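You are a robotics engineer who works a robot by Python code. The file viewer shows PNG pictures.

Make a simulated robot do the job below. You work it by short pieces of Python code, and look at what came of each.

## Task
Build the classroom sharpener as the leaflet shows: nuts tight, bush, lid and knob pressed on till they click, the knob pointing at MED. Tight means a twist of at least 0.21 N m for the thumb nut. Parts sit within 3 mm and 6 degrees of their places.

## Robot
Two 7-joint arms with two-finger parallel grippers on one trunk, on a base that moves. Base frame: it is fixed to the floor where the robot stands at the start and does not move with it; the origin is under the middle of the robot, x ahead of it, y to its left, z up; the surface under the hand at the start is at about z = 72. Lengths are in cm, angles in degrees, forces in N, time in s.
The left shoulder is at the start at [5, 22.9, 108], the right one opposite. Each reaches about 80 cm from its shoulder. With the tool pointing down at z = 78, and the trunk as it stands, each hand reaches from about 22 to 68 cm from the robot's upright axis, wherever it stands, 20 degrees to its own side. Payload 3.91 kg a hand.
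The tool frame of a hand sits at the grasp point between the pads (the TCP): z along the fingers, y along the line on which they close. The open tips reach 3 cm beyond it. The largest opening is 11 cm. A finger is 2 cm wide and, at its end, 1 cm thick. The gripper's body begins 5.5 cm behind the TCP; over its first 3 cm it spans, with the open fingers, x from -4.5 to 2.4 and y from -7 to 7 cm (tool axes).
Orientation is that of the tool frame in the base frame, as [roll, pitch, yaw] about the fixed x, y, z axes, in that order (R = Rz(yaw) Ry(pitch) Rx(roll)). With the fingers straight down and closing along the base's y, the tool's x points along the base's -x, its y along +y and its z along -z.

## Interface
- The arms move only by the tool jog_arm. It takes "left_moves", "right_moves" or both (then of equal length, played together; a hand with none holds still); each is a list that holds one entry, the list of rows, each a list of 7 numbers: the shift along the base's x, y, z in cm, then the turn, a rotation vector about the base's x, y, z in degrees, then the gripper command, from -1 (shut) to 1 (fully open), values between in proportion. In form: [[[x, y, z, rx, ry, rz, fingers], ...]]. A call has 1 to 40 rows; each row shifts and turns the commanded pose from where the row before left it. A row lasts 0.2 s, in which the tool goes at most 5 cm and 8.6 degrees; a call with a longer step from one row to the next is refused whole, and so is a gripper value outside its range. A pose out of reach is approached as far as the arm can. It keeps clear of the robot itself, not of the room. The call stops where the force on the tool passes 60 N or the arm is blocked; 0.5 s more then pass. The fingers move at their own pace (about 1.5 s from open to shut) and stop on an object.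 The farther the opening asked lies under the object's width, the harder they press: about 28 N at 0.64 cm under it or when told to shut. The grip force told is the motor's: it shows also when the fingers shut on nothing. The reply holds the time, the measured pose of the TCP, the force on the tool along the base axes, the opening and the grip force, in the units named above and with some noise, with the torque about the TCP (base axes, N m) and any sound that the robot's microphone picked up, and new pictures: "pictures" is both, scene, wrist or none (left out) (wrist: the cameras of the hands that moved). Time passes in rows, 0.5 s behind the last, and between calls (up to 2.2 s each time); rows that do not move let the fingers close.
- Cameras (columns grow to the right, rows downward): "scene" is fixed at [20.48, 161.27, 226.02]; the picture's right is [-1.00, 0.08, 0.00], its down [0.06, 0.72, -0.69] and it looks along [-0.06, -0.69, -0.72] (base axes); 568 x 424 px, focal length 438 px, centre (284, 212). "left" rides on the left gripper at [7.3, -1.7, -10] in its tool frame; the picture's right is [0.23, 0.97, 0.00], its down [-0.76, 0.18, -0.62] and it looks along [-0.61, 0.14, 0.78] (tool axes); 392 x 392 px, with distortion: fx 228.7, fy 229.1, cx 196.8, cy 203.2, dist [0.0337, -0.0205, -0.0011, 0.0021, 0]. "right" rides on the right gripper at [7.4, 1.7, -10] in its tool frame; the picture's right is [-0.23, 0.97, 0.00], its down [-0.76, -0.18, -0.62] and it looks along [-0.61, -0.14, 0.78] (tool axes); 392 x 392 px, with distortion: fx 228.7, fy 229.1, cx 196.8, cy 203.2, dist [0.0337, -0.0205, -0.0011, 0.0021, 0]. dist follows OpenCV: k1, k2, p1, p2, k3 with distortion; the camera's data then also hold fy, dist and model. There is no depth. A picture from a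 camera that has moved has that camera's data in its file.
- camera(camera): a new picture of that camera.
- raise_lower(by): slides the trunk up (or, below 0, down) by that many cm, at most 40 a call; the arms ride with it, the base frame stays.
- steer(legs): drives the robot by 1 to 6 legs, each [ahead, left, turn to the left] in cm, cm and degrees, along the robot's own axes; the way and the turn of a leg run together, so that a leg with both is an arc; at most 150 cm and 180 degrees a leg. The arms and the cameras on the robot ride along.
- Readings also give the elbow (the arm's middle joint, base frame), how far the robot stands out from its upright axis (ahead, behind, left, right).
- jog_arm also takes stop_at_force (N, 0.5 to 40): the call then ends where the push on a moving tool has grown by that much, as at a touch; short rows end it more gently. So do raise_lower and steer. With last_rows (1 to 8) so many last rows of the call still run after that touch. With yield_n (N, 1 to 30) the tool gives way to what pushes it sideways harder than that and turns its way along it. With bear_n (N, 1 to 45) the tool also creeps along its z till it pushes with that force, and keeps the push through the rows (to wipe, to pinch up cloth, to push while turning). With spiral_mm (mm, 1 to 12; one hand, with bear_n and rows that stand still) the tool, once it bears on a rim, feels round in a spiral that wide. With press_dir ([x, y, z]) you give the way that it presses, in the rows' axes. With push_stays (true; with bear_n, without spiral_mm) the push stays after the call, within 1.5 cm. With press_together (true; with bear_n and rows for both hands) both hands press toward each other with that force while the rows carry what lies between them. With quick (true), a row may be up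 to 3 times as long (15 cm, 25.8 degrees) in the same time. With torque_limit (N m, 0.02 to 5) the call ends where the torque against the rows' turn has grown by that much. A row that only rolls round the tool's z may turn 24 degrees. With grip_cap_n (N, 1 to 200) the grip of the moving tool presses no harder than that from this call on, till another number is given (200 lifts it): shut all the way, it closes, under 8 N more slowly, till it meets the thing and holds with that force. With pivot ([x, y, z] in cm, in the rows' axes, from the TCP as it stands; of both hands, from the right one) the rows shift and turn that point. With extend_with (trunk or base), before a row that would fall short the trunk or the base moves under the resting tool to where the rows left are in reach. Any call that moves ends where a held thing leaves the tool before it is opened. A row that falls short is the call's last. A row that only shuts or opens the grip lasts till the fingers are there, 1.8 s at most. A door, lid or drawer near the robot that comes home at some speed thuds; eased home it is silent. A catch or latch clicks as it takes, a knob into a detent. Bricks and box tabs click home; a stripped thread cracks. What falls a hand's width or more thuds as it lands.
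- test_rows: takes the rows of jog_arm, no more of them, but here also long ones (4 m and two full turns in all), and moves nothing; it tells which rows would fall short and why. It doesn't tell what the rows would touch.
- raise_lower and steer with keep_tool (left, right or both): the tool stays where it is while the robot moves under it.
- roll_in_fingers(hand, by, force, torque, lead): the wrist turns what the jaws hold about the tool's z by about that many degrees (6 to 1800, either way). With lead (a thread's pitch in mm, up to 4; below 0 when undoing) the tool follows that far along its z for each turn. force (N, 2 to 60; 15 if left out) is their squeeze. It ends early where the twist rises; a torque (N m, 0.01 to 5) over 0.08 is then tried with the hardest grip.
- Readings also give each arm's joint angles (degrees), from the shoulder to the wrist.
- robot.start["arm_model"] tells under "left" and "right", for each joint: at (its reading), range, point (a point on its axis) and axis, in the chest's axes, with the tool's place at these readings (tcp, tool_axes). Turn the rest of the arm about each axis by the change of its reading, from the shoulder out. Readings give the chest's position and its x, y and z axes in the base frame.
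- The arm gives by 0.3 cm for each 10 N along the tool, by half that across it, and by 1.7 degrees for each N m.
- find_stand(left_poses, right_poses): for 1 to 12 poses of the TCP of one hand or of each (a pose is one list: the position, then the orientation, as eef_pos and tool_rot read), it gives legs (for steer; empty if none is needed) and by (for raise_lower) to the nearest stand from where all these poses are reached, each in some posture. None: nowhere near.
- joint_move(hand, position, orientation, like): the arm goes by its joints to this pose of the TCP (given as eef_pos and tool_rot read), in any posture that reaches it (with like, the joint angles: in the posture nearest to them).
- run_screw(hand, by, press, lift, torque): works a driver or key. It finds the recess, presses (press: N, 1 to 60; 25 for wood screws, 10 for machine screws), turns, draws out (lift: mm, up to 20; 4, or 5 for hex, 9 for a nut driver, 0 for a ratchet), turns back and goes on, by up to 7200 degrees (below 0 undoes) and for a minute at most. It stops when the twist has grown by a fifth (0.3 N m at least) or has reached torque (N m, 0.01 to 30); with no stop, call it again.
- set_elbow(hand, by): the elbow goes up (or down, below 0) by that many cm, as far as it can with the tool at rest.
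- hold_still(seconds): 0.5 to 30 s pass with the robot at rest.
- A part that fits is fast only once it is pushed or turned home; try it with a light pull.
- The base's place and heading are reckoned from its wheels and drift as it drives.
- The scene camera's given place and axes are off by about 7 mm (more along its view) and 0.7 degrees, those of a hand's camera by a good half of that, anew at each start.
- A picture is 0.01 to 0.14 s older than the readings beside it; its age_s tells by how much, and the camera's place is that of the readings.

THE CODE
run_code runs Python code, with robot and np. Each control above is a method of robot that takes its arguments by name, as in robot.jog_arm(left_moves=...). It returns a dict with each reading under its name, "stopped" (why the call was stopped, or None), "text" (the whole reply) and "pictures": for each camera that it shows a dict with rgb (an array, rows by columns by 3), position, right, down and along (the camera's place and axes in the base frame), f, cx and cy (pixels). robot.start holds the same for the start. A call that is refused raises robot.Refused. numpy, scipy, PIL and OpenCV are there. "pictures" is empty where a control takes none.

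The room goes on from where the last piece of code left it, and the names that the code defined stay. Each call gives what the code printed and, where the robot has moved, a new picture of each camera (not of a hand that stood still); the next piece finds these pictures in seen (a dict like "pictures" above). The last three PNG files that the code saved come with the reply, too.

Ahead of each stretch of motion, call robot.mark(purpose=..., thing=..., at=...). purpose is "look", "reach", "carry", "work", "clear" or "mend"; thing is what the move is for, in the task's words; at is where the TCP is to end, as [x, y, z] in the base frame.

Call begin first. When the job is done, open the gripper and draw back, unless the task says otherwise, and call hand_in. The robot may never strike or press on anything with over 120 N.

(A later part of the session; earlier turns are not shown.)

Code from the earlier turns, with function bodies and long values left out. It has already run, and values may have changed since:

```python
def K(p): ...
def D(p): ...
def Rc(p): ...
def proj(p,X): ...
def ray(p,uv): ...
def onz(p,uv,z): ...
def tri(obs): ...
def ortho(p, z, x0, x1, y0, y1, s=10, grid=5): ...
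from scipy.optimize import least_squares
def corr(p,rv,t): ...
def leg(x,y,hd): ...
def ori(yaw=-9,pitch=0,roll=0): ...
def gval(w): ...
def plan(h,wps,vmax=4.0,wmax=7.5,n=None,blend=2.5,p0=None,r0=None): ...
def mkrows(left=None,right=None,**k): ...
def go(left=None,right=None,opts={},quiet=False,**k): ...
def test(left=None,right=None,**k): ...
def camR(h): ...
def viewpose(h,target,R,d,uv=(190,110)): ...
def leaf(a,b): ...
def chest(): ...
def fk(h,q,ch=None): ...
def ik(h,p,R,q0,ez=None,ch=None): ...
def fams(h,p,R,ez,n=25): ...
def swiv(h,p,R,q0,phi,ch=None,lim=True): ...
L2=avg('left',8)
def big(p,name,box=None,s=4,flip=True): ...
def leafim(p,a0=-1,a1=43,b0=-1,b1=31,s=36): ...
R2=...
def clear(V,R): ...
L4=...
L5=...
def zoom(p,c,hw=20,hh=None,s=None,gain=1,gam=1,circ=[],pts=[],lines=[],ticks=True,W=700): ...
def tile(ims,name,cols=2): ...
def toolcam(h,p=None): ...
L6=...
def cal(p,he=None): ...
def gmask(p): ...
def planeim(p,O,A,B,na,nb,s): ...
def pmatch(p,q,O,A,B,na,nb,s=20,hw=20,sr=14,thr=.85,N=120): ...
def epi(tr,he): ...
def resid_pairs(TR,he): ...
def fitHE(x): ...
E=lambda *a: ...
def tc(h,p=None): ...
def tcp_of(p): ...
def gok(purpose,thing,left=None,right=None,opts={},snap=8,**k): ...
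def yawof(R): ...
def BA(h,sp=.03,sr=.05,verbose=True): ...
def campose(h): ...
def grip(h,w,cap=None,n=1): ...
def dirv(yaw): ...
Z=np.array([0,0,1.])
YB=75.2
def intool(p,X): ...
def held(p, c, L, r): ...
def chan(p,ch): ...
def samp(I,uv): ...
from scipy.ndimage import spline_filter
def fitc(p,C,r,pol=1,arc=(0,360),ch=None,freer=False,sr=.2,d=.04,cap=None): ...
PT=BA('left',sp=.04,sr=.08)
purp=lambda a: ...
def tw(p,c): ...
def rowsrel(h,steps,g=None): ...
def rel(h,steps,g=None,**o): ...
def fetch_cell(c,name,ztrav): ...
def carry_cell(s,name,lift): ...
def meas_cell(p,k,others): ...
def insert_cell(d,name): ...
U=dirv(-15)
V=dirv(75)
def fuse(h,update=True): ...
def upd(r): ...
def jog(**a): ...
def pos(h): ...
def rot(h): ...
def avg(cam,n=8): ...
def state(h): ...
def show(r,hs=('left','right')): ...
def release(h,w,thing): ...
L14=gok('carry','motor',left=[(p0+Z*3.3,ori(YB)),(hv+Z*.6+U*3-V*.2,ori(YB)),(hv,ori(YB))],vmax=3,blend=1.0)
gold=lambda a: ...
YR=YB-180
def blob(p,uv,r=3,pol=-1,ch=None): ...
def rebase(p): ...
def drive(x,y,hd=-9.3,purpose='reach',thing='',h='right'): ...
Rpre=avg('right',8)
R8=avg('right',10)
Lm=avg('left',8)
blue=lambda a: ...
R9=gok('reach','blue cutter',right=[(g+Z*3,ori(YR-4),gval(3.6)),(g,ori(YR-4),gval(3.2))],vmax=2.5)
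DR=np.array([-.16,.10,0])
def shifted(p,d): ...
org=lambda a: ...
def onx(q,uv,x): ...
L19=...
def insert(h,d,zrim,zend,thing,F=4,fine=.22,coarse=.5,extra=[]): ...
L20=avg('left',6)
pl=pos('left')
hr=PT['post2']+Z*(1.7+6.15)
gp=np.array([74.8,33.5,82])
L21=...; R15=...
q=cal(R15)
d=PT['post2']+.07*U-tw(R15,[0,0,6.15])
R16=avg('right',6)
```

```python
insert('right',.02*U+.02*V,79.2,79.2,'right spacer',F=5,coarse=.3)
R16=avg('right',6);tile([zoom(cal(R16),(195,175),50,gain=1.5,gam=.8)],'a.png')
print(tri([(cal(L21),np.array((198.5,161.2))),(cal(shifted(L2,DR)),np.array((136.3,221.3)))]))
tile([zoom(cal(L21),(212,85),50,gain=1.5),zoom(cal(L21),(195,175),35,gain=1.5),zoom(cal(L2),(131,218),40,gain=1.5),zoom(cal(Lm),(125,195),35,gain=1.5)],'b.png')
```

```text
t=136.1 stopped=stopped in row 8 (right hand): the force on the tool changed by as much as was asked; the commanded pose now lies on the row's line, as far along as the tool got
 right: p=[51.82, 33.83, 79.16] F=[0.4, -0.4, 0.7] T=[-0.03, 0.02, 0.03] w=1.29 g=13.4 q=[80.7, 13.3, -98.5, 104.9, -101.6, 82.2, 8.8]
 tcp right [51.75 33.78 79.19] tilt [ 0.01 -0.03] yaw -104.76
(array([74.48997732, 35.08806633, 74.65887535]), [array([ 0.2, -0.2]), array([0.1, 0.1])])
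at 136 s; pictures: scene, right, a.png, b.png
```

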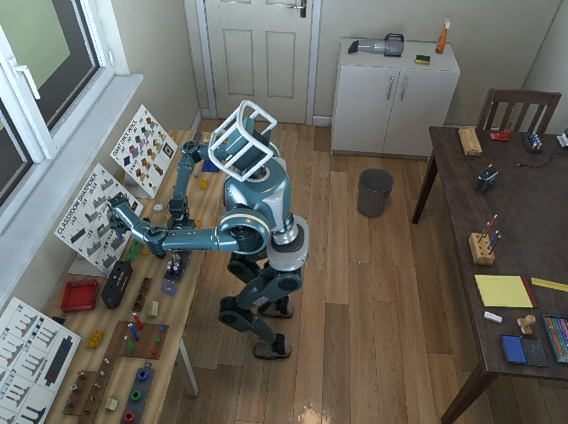

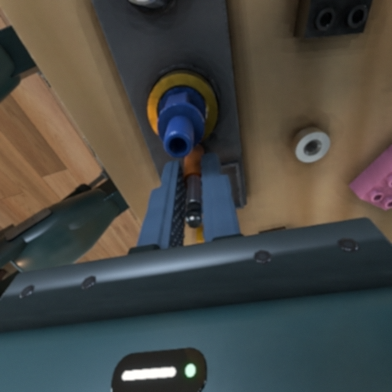

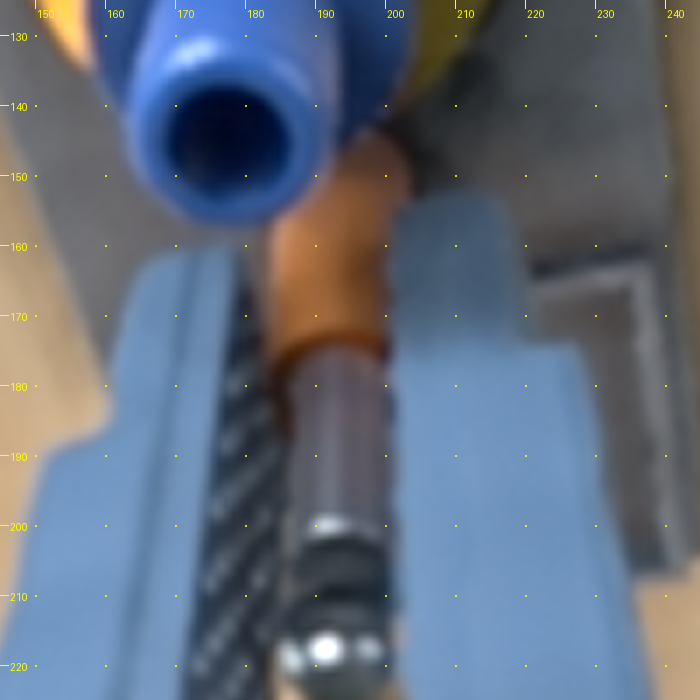

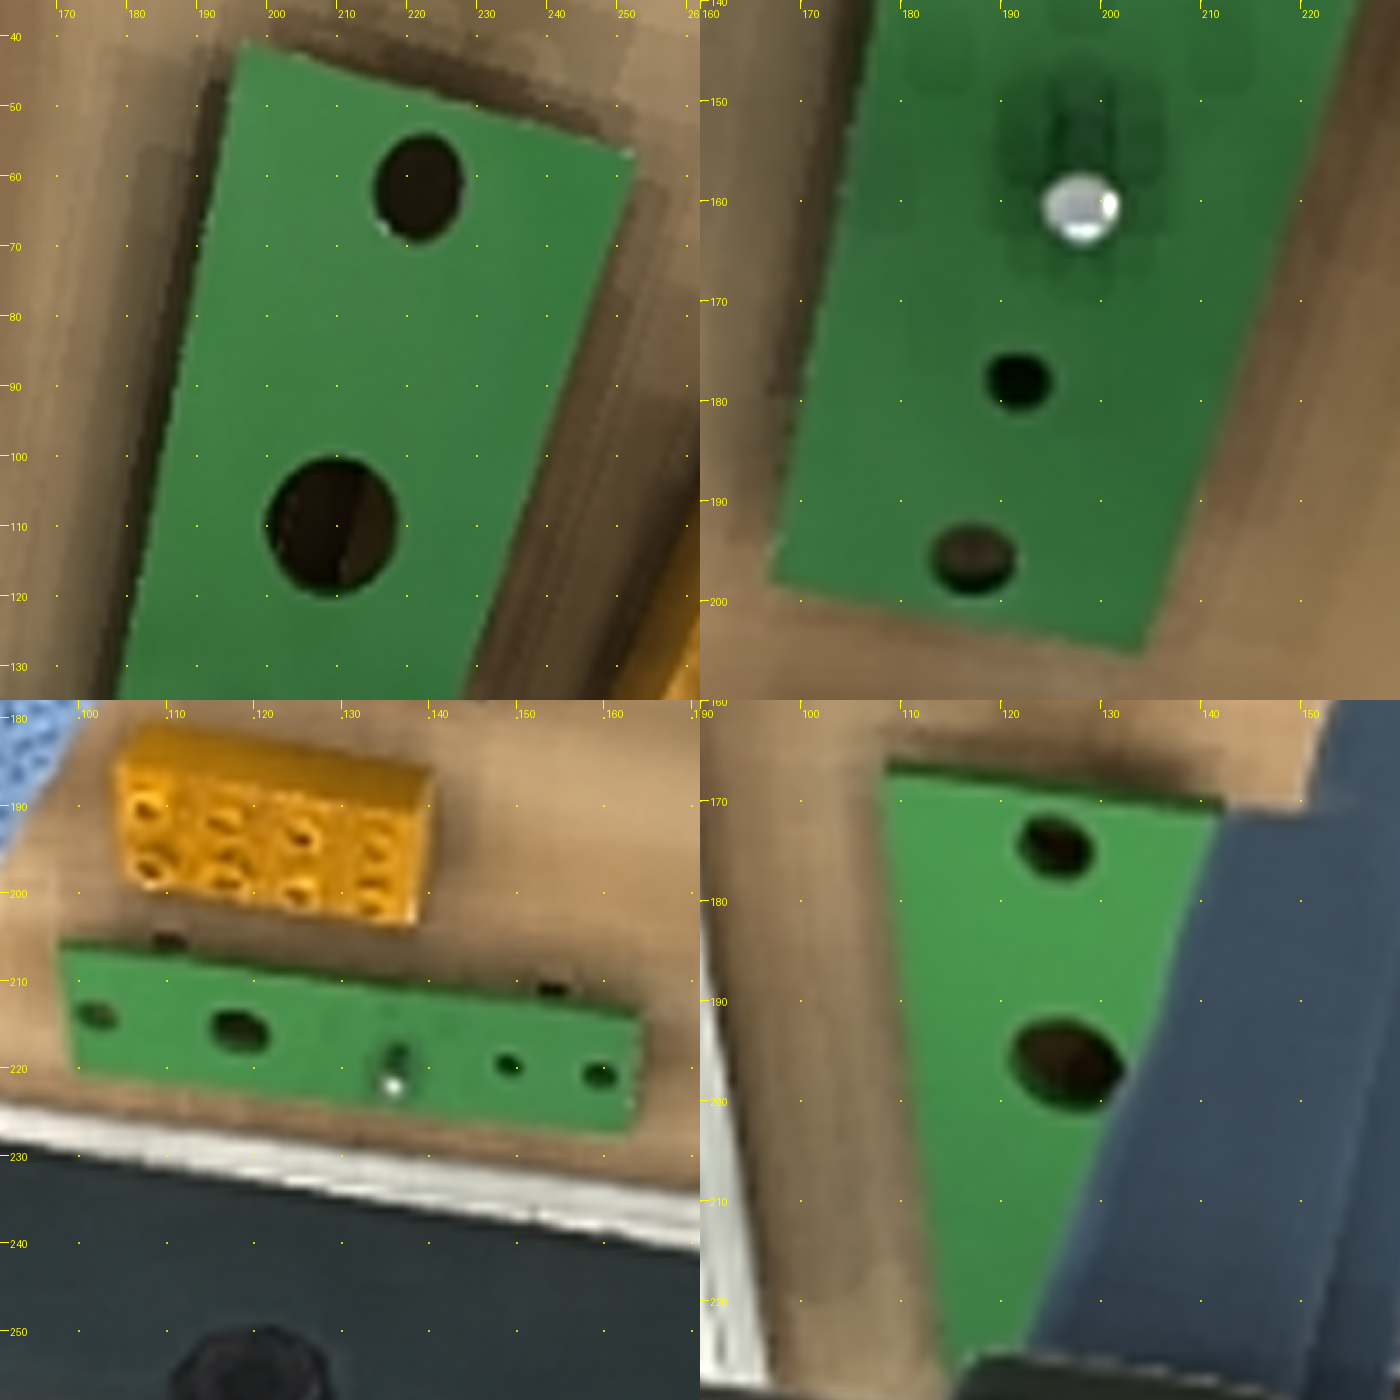

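```python
L2s=shifted(L2,DR)
GP={}
for k,a,b in(('h2',(221.7,61.8),(102.1,214.1)),('big',(209.3,110.3),(118.6,215.9)),('sm',(191.9,178),(149.2,219.7)),('h1',(187.2,195.9),(159.6,220.9)),('cA',(196.8,40.6),(99.3,220.8)),('cB',(252.7,56.8),(97.8,206.3)),('cC',(166.7,198.2),(163.2,227.8)),('cD',(204.3,205.5),(164.3,213.8))):
    X,e=tri([(cal(L21),np.array(a)),(cal(L2s),np.array(b))]);GP[k]=X;print(k,X.round(2),e)
zp=np.mean([x[2] for x in GP.values()]);print(zp)
q=cal(L21)
for k,r in(('h2',.45),('big',.72),('sm',.3),('h1',.45)):
    c,rr=fitc(q,[*GP[k][:2],zp],r,1,freer=True);GP[k]=c;print(k,c.round(2),round(rr,3))
e=GP['h1']-GP['h2'];print(np.linalg.norm(e),np.degrees(np.arctan2(e[1],e[0])),np.linalg.norm(PT['post1']-PT['post2']))
print([np.linalg.norm(GP[k]-GP['h2']).round(2) for k in('big','sm')],np.linalg.norm(onz(q,(196.8,40.6),zp)-onz(q,(252.7,56.8),zp)))
print('brick',onz(q,(272.5,88.5),71.9),onz(q,(241.5,166),71.9),onz(q,(242.5,168.5),73.8))
print('leaflet',onz(q,(160,0),71.9),onz(q,(134,234),71.9))
ortho(q,71.9,64,84,22,46,s=50,grid=1).save('a.png')
```

```text
h2 [73.34 27.98 73.63] [array([ 0.2, -0.3]), array([0.1, 0. ])]
big [73.9  31.24 73.58] [array([-0.,  0.]), array([-0., -0.])]
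sm [75.   37.49 73.62] [array([-0. ,  0.1]), array([-0., -0.])]
h1 [75.38 39.65 73.61] [array([-0.,  0.]), array([-0., -0.])]
cA [75.13 26.91 73.72] [array([-0.,  0.]), array([-0., -0.])]
cB [71.28 27.63 73.55] [array([-0.2,  0.2]), array([-0.1, -0. ])]
cC [77.5  40.16 73.53] [array([-0.2,  0.3]), array([-0.1, -0.1])]
cD [73.53 40.86 73.49] [array([ 0.2, -0.2]), array([0.1, 0.1])]
73.59079462695897
h2 [73.34 28.   73.59] 0.43
big [73.89 31.24 73.59] 0.726
sm [75.   37.51 73.59] 0.293
h1 [75.37 39.67 73.59] 0.433
11.845464840650553 80.11471304198051 11.885036811049432
[np.float64(3.28), np.float64(9.65)] 3.9062306726505756
brick [68.91116317 29.81190135 71.9       ] [70.10841877 36.88441904 71.9       ] [70.43446598 36.08411216 73.8       ]
leaflet [77.6787167  25.00136781 71.9       ] [81.99932945 47.39981485 71.9       ]
at 136 s; pictures: a.png
```

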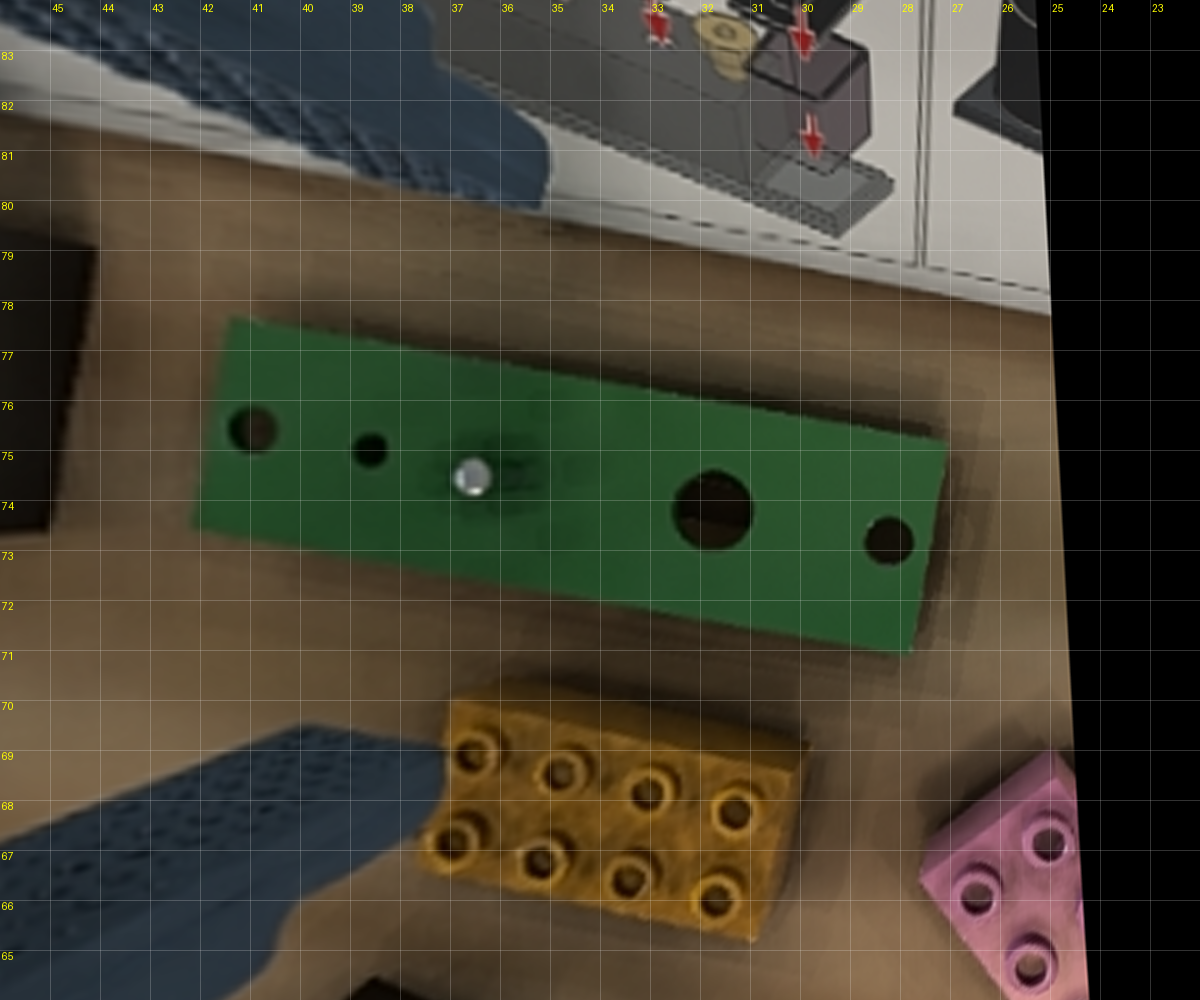

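```python
release('right',2.1,'right spacer')
pr=pos('right');YG=80.1;gc=(GP['h1']+GP['h2'])/2+.6*dirv(YG);g=np.array([*gc[:2],75.5])
L22,R17=gok('reach','green plate',left=[(g+Z*2.5,ori(YG),gval(5.3)),(g,ori(YG),gval(5.2))],right=[(pr+Z*6.3,ori(YR),gval(2.1)),([54,20,86.5],ori(YR),gval(6)),([65,6,84],ori(YR),gval(7))],blend=1.5)
grip('left',0,cap=15);G2=avg('left',8)
qt=cal(tc('left',G2))
for k,r in(('h2',.44),('big',.72),('sm',.3)):
    c0=intool(L22,GP[k]);print(k,c0.round(2),fitc(qt,c0,r,1).round(2))
big(G2,'a.png',(0,0,392,260));big(R17,'b.png',(0,0,392,260))
```

```text
t=139.6 stopped=None
 left: p=[74.55, 34.49, 75.43] F=[-0.4, -0.3, -0.5] T=[0.0, -0.01, 0.01] w=5.29 g=0.1 q=[77.7, 6.9, -94.8, 49.5, -95.4, 77.2, -47.0]
 right: p=[65.0, 6.01, 83.94] F=[-0.8, -0.5, 0.3] T=[0.02, 0.0, -0.01] w=6.97 g=0.0 q=[85.0, 41.7, -91.4, 83.1, -93.1, 85.0, -42.8]
 cam-tcp left [74.44 34.44 75.46] tilt [ 0.15 -0.07] yaw 80.11 | aim [74.46 34.43 75.5 ]
 cam-tcp right [65.    5.99 83.93] tilt [-0.08 -0.08] yaw -104.67 | aim [65  6 84]
t=140.7 stopped=None
 left: p=[74.56, 34.51, 75.43] F=[-0.2, 0.0, -0.8] T=[0.0, -0.01, 0.01] w=3.94 g=12.9 q=[77.7, 7.0, -94.8, 49.6, -95.4, 77.2, -47.0] meanF=[-0.08, 0.16, 0.1]
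h2 [ 6.53 -0.01  1.87] [ 6.5  -0.06  1.87]
big [3.25 0.   1.87] [ 3.23 -0.04  1.87]
sm [-3.12 -0.02  1.86] [-3.12 -0.01  1.86]
at 141 s; pictures: scene, right, left, a.png, b.png
```

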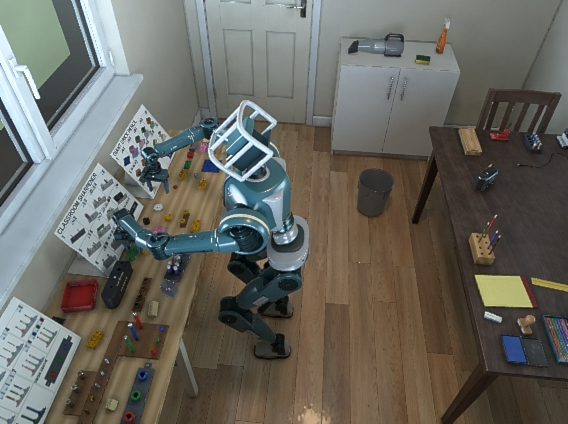

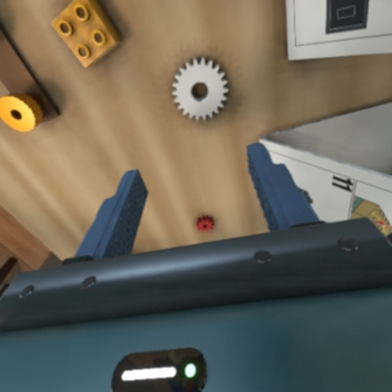

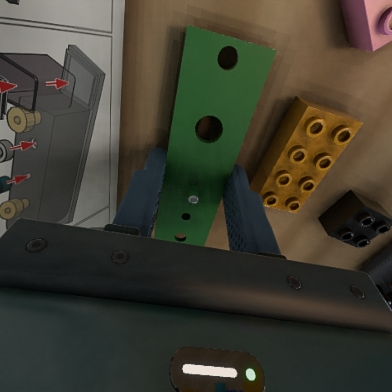

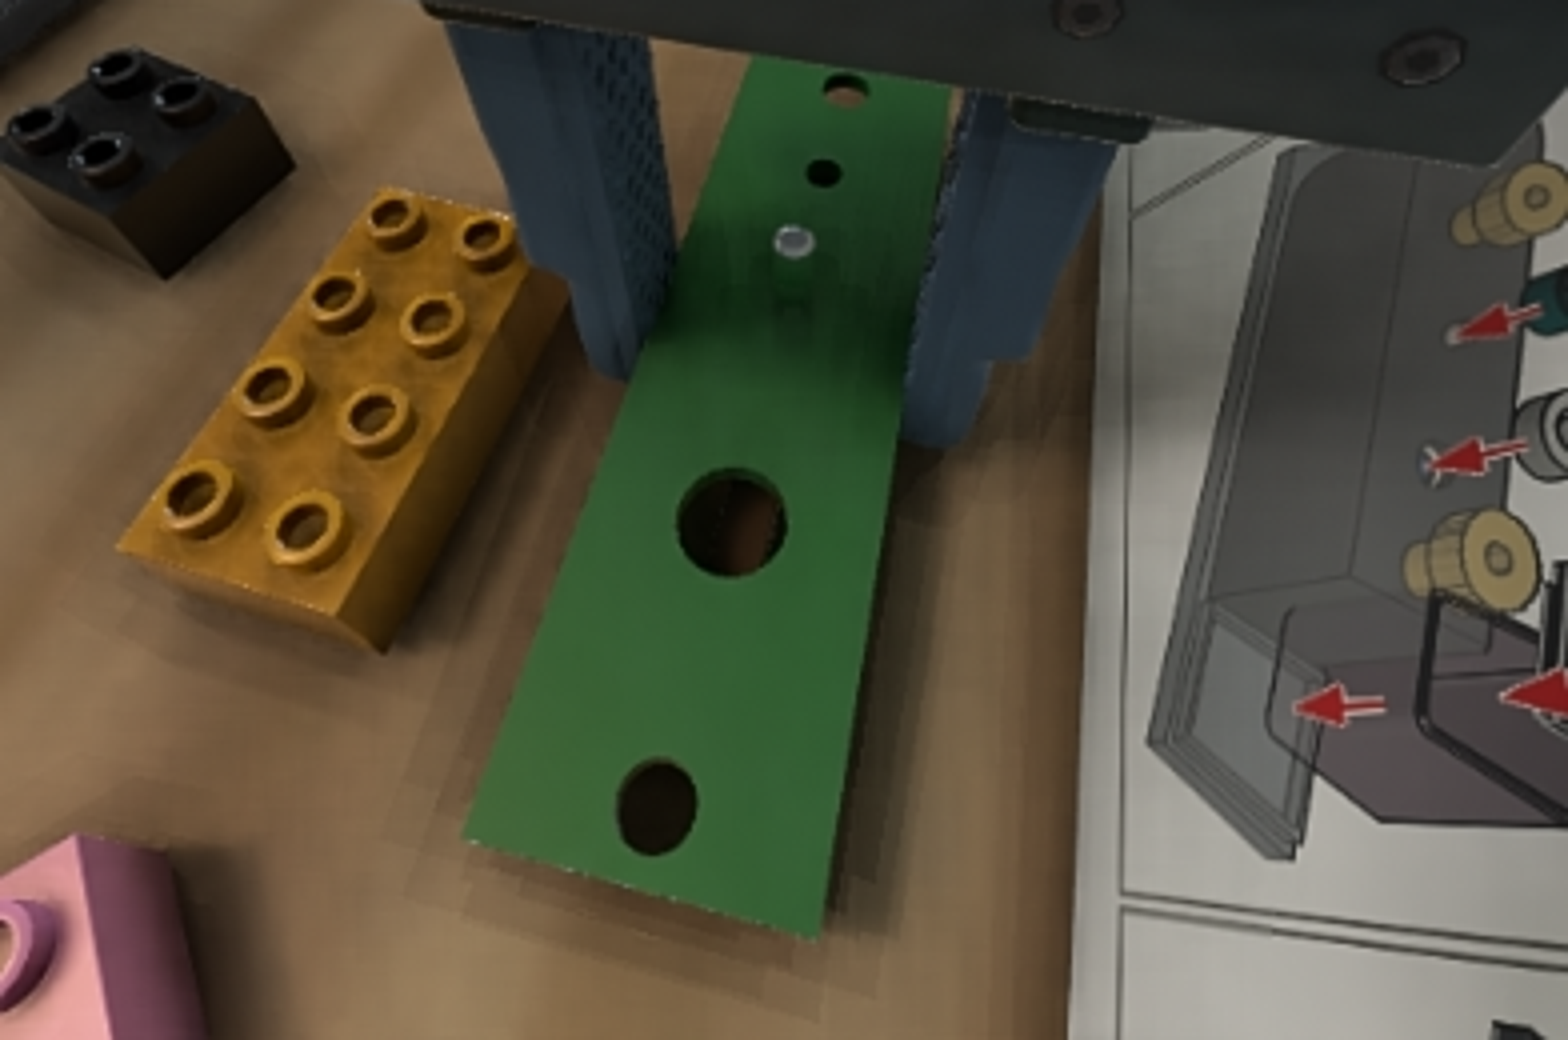

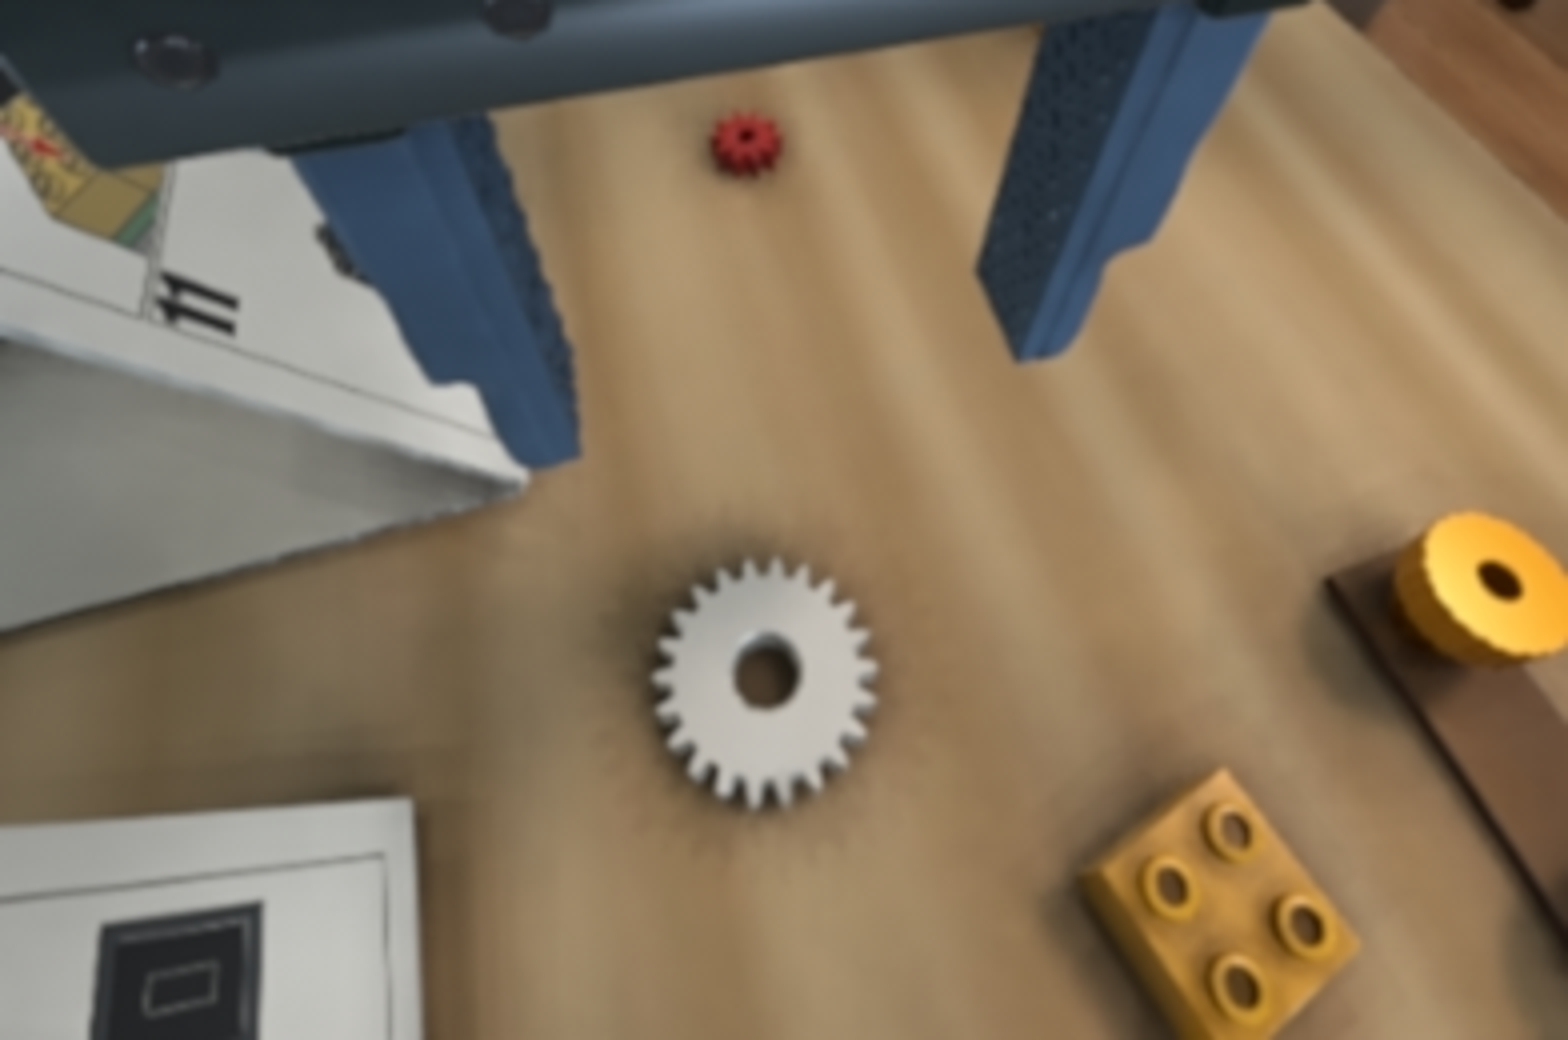

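```python
H2=np.array([6.5,-.05,1.87]);H1=np.array([-5.36,0,1.87]);YP=74.9
mid=np.array([(54.82+51.72)/2,(45.18+33.72)/2,81.05])
Rw=ori(YP);hv=mid+Z*(.55+.3)-Rw.apply((H1+H2)/2);pl=pos('left')
L23=gok('carry','green plate',left=[(pl+Z*4,ori(YG)),([68,36.5,85.5],ori(78)),(hv+Z*1+U*1.5,Rw),(hv,Rw)],vmax=3.5,blend=1.5)
q=cal(L23);tile([zoom(q,(227,58),30,gain=1.8,gam=.8,circ=[(PT['post2'],.3),(tw(L23,H2),.44,(255,0,0))]),zoom(q,(209,125),30,gain=1.8,gam=.8,circ=[([*(PT['ringtop']+DR)[:2],79.35],.55)]),zoom(q,(185,222),25,gain=1.8,gam=.8,circ=[(PT['post1'],.3),(tw(L23,H1),.44,(255,0,0))]),zoom(q,(215,110),110,gain=1.8,gam=.8)],'a.png')
```

```text
t=143.2 stopped=None
 left: p=[53.38, 39.96, 83.7] F=[0.3, -0.7, -0.3] T=[-0.04, 0.03, -0.01] w=3.93 g=12.8 q=[84.5, 32.2, -94.1, 117.9, -97.4, 86.0, -9.8]
 cam-tcp left [53.38 39.98 83.8 ] tilt [0.03 0.08] yaw 75.02 | aim [53.39 40.01 83.77]
at 143 s; pictures: scene, left, a.png
```

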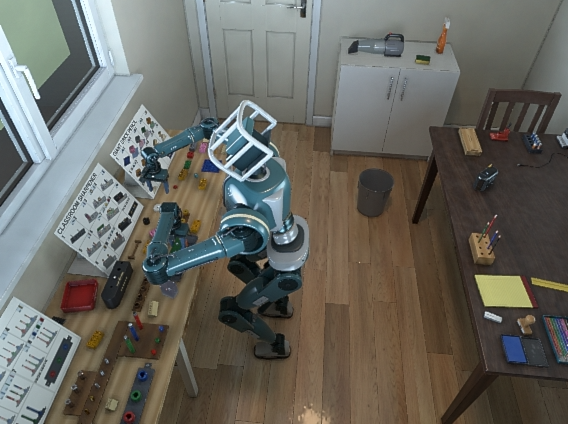

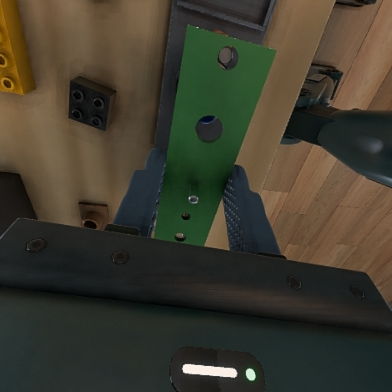

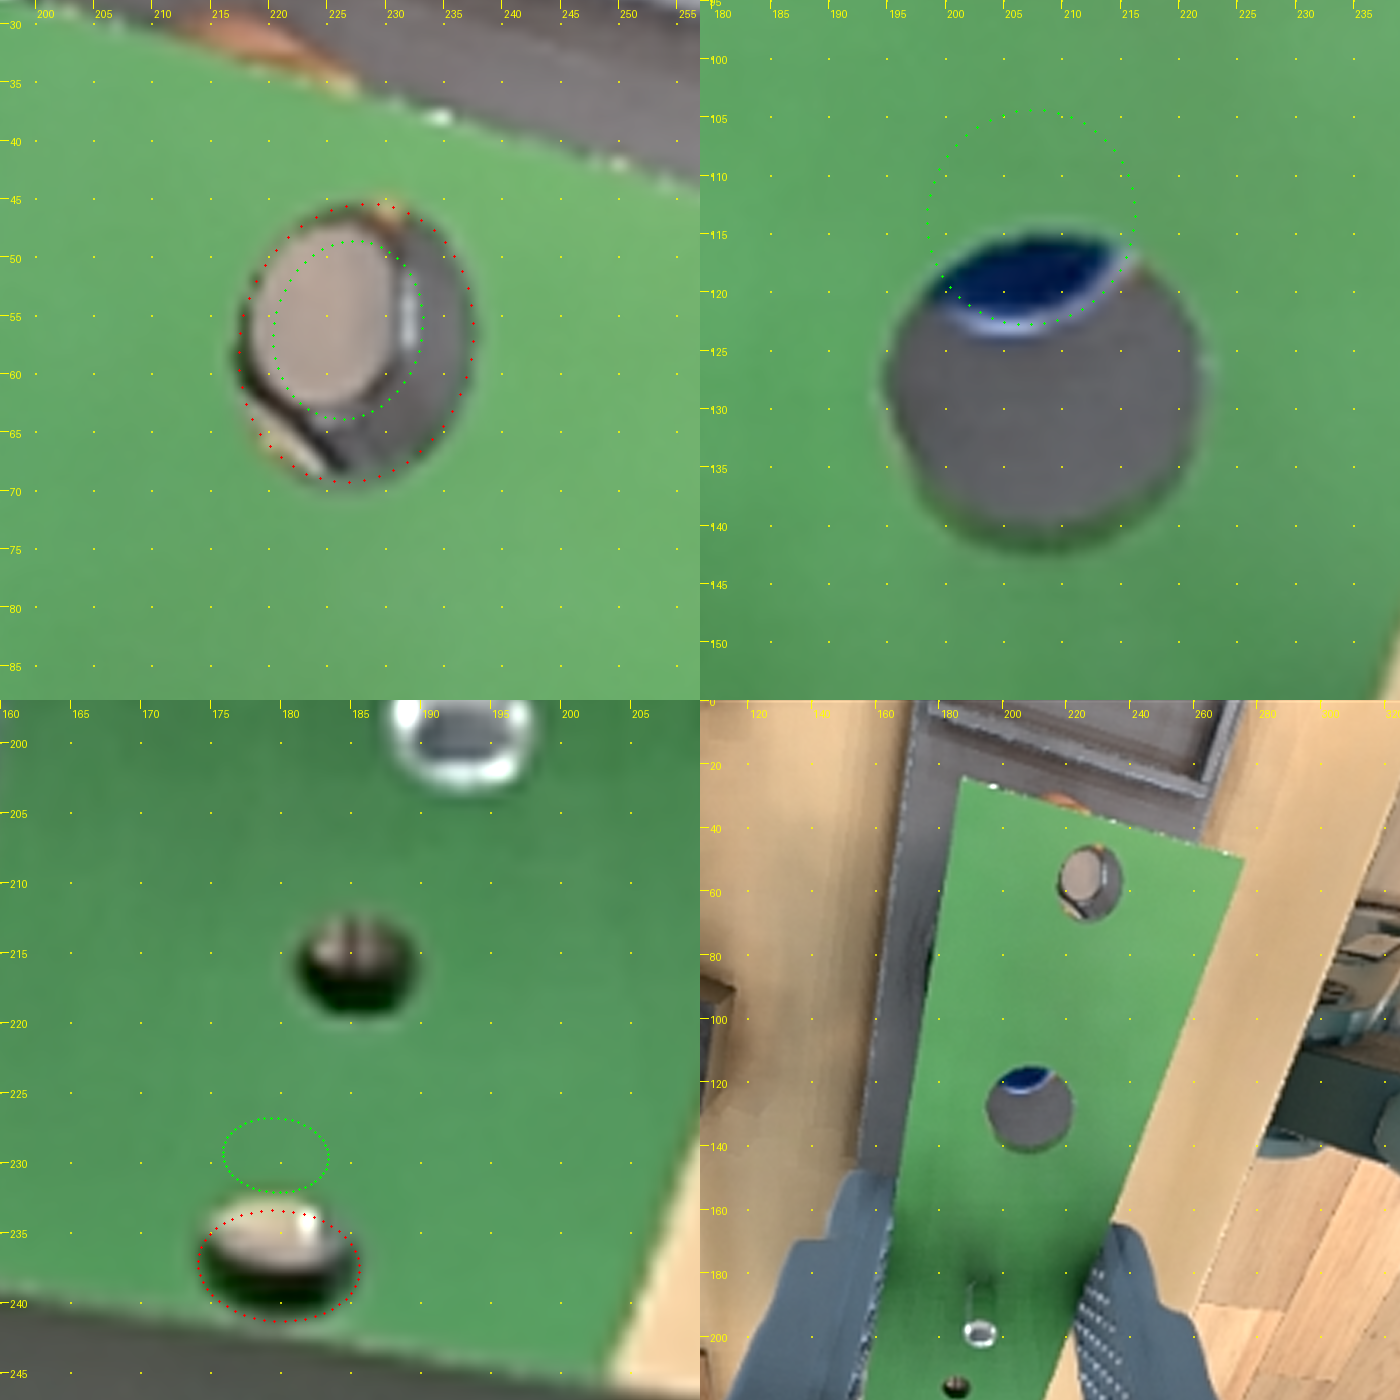

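```python
def edge(p,A,B,ch=None,pol=0,w=.25,n=40):
    """refine a straight edge between 3D points A,B (level); returns fitted ends"""
    I=spline_filter(chan(p,ch));A=np.array(A,float);B=np.array(B,float);e=(B-A)/np.linalg.norm(B-A);nn=np.cross(Z,e);nn/=np.linalg.norm(nn)
    t=np.linspace(0,1,n);o=np.arange(-w,w,.005);X=A+t[:,None,None]*(B-A)+o[None,:,None]*nn
    g=samp(I,proj(p,X+.04*nn))-samp(I,proj(p,X-.04*nn));g=g*pol if pol else np.abs(g);k=o[g.argmax(1)]
    s=least_squares(lambda x:x[0]+x[1]*t-k,[np.median(k),0],loss='cauchy',f_scale=.02)
    return A+nn*s.x[0],B+nn*(s.x[0]+s.x[1]),np.median(np.abs(s.fun))
hd=lambda a,b:np.degrees(np.arctan2((b-a)[1],(b-a)[0]))
grn=lambda a:a[...,1]*2-a[...,0]-a[...,2]
zt=tw(L23,H2)[2]
for a,b,z,ch in(((170.5,5),(155.3,135),73.05,None),((186,30),(167,145),zt,None),((273,55),(238,155),zt,None)):
    A,B,e=edge(q,onz(q,a,z),onz(q,b,z),ch);print(A.round(2),B.round(2),hd(A,B).round(2),e.round(3))
p2=fitc(q,onz(q,(224.7,55),81.05),.3,-1);h2=fitc(q,tw(L23,H2),.44,1,(0,360),ch=grn);print(p2,h2,tw(L23,H2),hd(tw(L23,H2),tw(L23,H1)))
for p in(L6,L19,L14):
    qq=cal(p);o=DR if p is L19 else 0
    A,B,e=edge(qq,np.array([60.02,50.46,73.05])+o-V*9,np.array([60.02,50.46,73.05])+o-V*(1 if p is not L14 else 17));print(A.round(2),B.round(2),hd(A,B).round(2),e.round(3))
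```

```text
[54.82 31.63 73.05] [57.3  40.66 73.05] 74.62 0.01
[53.52 32.67 81.92] [54.84 37.67 81.92] 75.16 0.005
[49.7  33.69 81.92] [50.94 38.39 81.92] 75.26 0.003
[51.78910975 33.7018296  81.05      ] [51.74794829 33.69631952 81.92320867] [51.74635357 33.6945549  81.92320867] 75.2580205631991
[57.6  41.79 73.05] [59.65 49.52 73.05] 75.15 0.034
[57.61 41.84 73.05] [59.74 49.56 73.05] 74.58 0.02
[57.66 41.78 73.05] [55.55 34.06 73.05] -105.3 0.008
at 143 s; pictures: none, as the robot has not moved
```

```python
def insert(h,d,zrim,zend,thing,F=4,fine=.22,coarse=.5,extra=[],rz=0):
    p0=pos(h);robot.mark(purpose='carry',thing=thing,at=[*(p0+d)[:2].tolist(),zend])
    st=[np.array([d[0],d[1],-min(.4,max(0,p0[2]-zrim-.35)),0,0,rz])];z=p0[2]+st[0][2]
    while z>zend-.3:
        s=coarse
        for zr in [zrim]+extra:
            if z-s<zr+.15 and z>zr-.25: s=fine
        if z-s<zend+.2: s=.17
        st.append(-Z*s);z-=s
    return rel(h,st,stop_at_force=F)
insert('left',np.array([.10,-.01,0]),83.25,79.6,'green plate',F=4.5,extra=[81.55,81.1],rz=-.55,coarse=.4)
L24=avg('left',8);big(L24,'a.png',(100,0,320,260),s=5)
```

```text
t=147.3 stopped=stopped in row 18 (left hand): the force on the tool changed by as much as was asked; the commanded pose now lies on the row's line, as far along as the tool got
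 left: p=[53.53, 39.88, 79.53] F=[0.5, -1.0, 0.6] T=[-0.03, -0.02, -0.02] w=3.93 g=12.9 q=[80.1, 31.6, -97.4, 115.6, -103.1, 82.5, -11.0]
 tcp left [53.47 39.94 79.54] tilt [-0.01  0.07] yaw 74.42
at 147 s; pictures: scene, left, a.png
```

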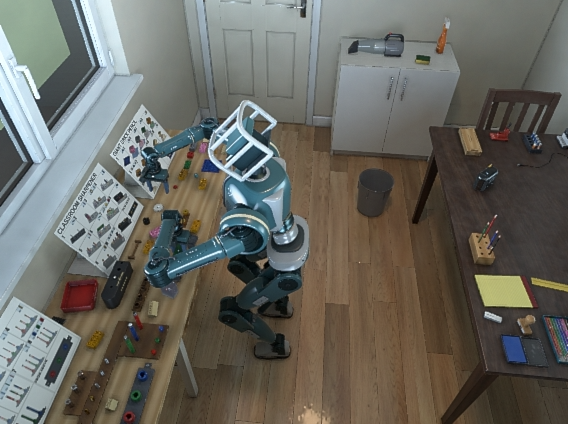

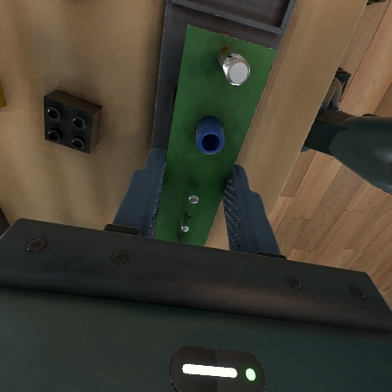

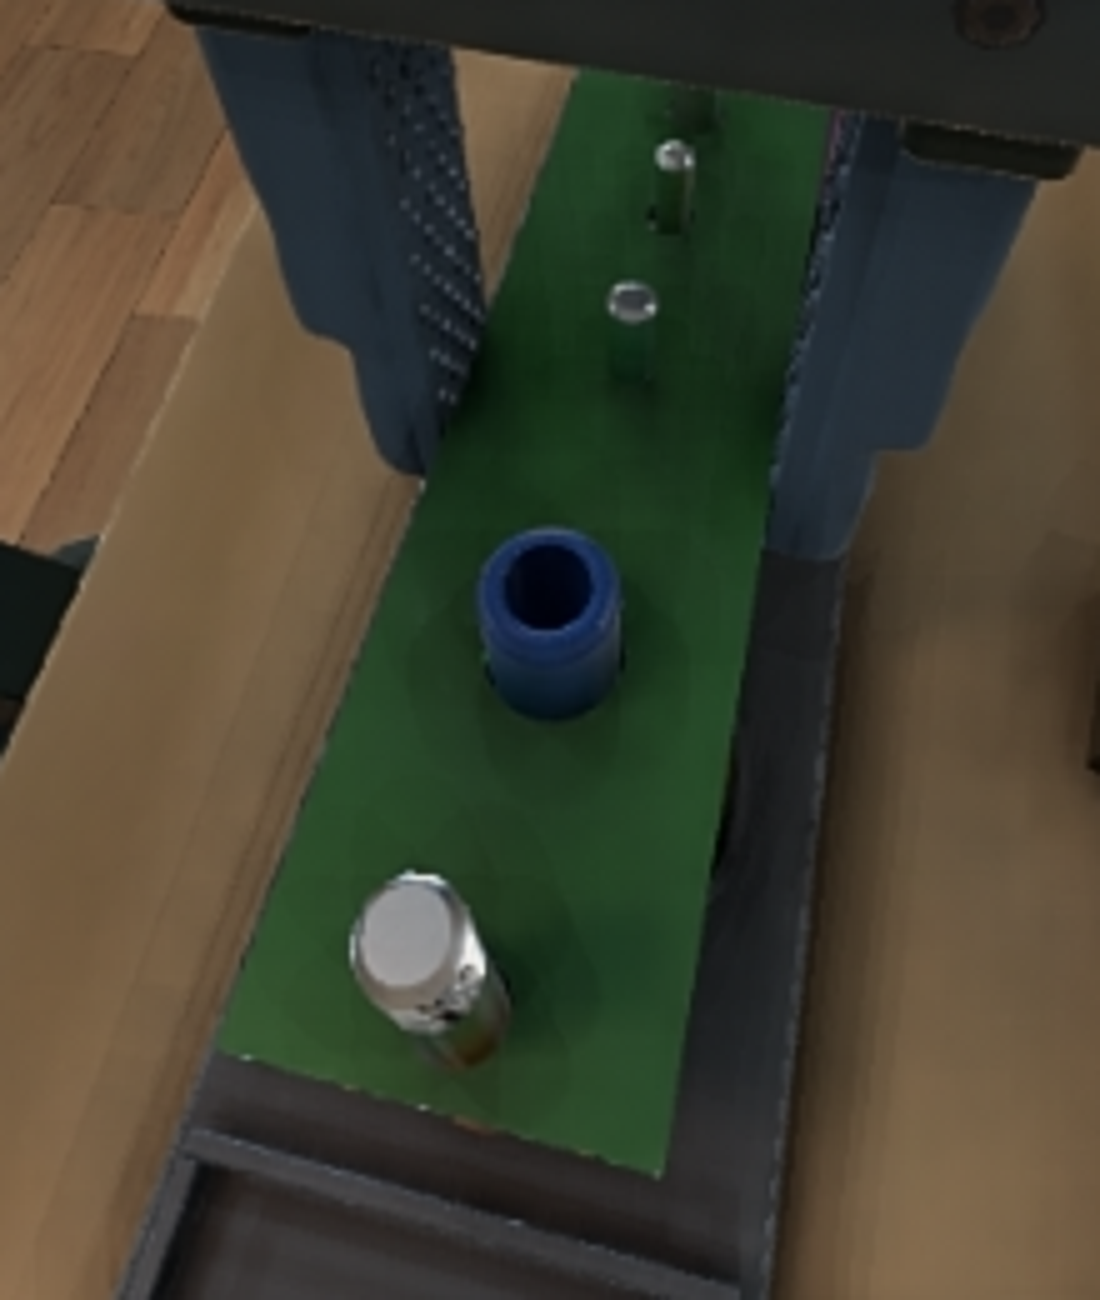

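```python
tile([leafim(L4,22.3,31.3,15.8,18.4,170),leafim(L5,22.3,31.3,15.8,18.4,170),leafim(L4,23,29,13.2,15.9,170)],'a.png',cols=1)
def teeth(p,C,r,ch=None,Ns=range(8,30),arc=None):
    I=spline_filter(chan(p,ch));t=np.radians(np.arange(0,360,1.) if arc is None else np.concatenate([np.arange(a,b,1.) for a,b in arc]));v=samp(I,proj(p,np.array(C)+r*np.c_[np.cos(t),np.sin(t),0*t]));v=v-v.mean()
    F={N:(v*np.exp(1j*N*t)).mean() for N in Ns};N=max(F,key=lambda n:abs(F[n]))
    return N,round(float(np.degrees(np.angle(F[N]))/N%(360/N)),2),round(float(abs(F[N])/v.std()),2)
q=cal(R17)
wg,e=tri([(q,np.array((200.3,90))),(cal(shifted(R2,DR)),np.array((257,186.4)))]);print(wg,e)
wg=np.array([*onz(q,(200.3,90),72.75)]);
for z in(72.6,72.8,73):
    c=fitc(q,[*wg[:2],z],.74,1,(-20,170),freer=True);print(c)
print(teeth(q,wg,2.3))
yel=lambda a:a[...,0]+a[...,1]-2*a[...,2];red=lambda a:2*a[...,0]-a[...,1]-a[...,2]
print(tri([(cal(R8),np.array((267.6,99))),(cal(R9),np.array((277.3,95)))]),teeth(cal(R8),onz(cal(R8),(267.6,99),72.75),1.55),teeth(cal(Rpre),onz(cal(Rpre),(136.8,97.3),72.75),.95,red))
tile([zoom(q,(200,90),35,circ=[(wg,2.5),(wg,.74),(wg-Z*.85,.74,(255,0,0))]),zoom(cal(Rpre),(137,97),20),zoom(cal(R9),(278,95),35),zoom(q,(205,224),15)],'b.png')
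```

```text
[66.80804595  8.3940029  72.13021941] [array([-0.3, -0.3]), array([-0.2,  0.1])]
(array([66.79551433,  8.38496583, 72.6       ]), np.float64(0.6544470439537312))
(array([66.81306782,  8.42405487, 72.8       ]), np.float64(0.6481572709323322))
(array([66.83087819,  8.46250048, 73.        ]), np.float64(0.642257376746357))
(22, 7.02, 0.37)
(array([ 65.80606889, -46.97411674,  71.69508816]), [array([-0.1,  0.4]), array([ 0.1, -0.6])]) (16, 13.13, 0.67) (10, 9.47, 0.61)
at 147 s; pictures: a.png, b.png
```

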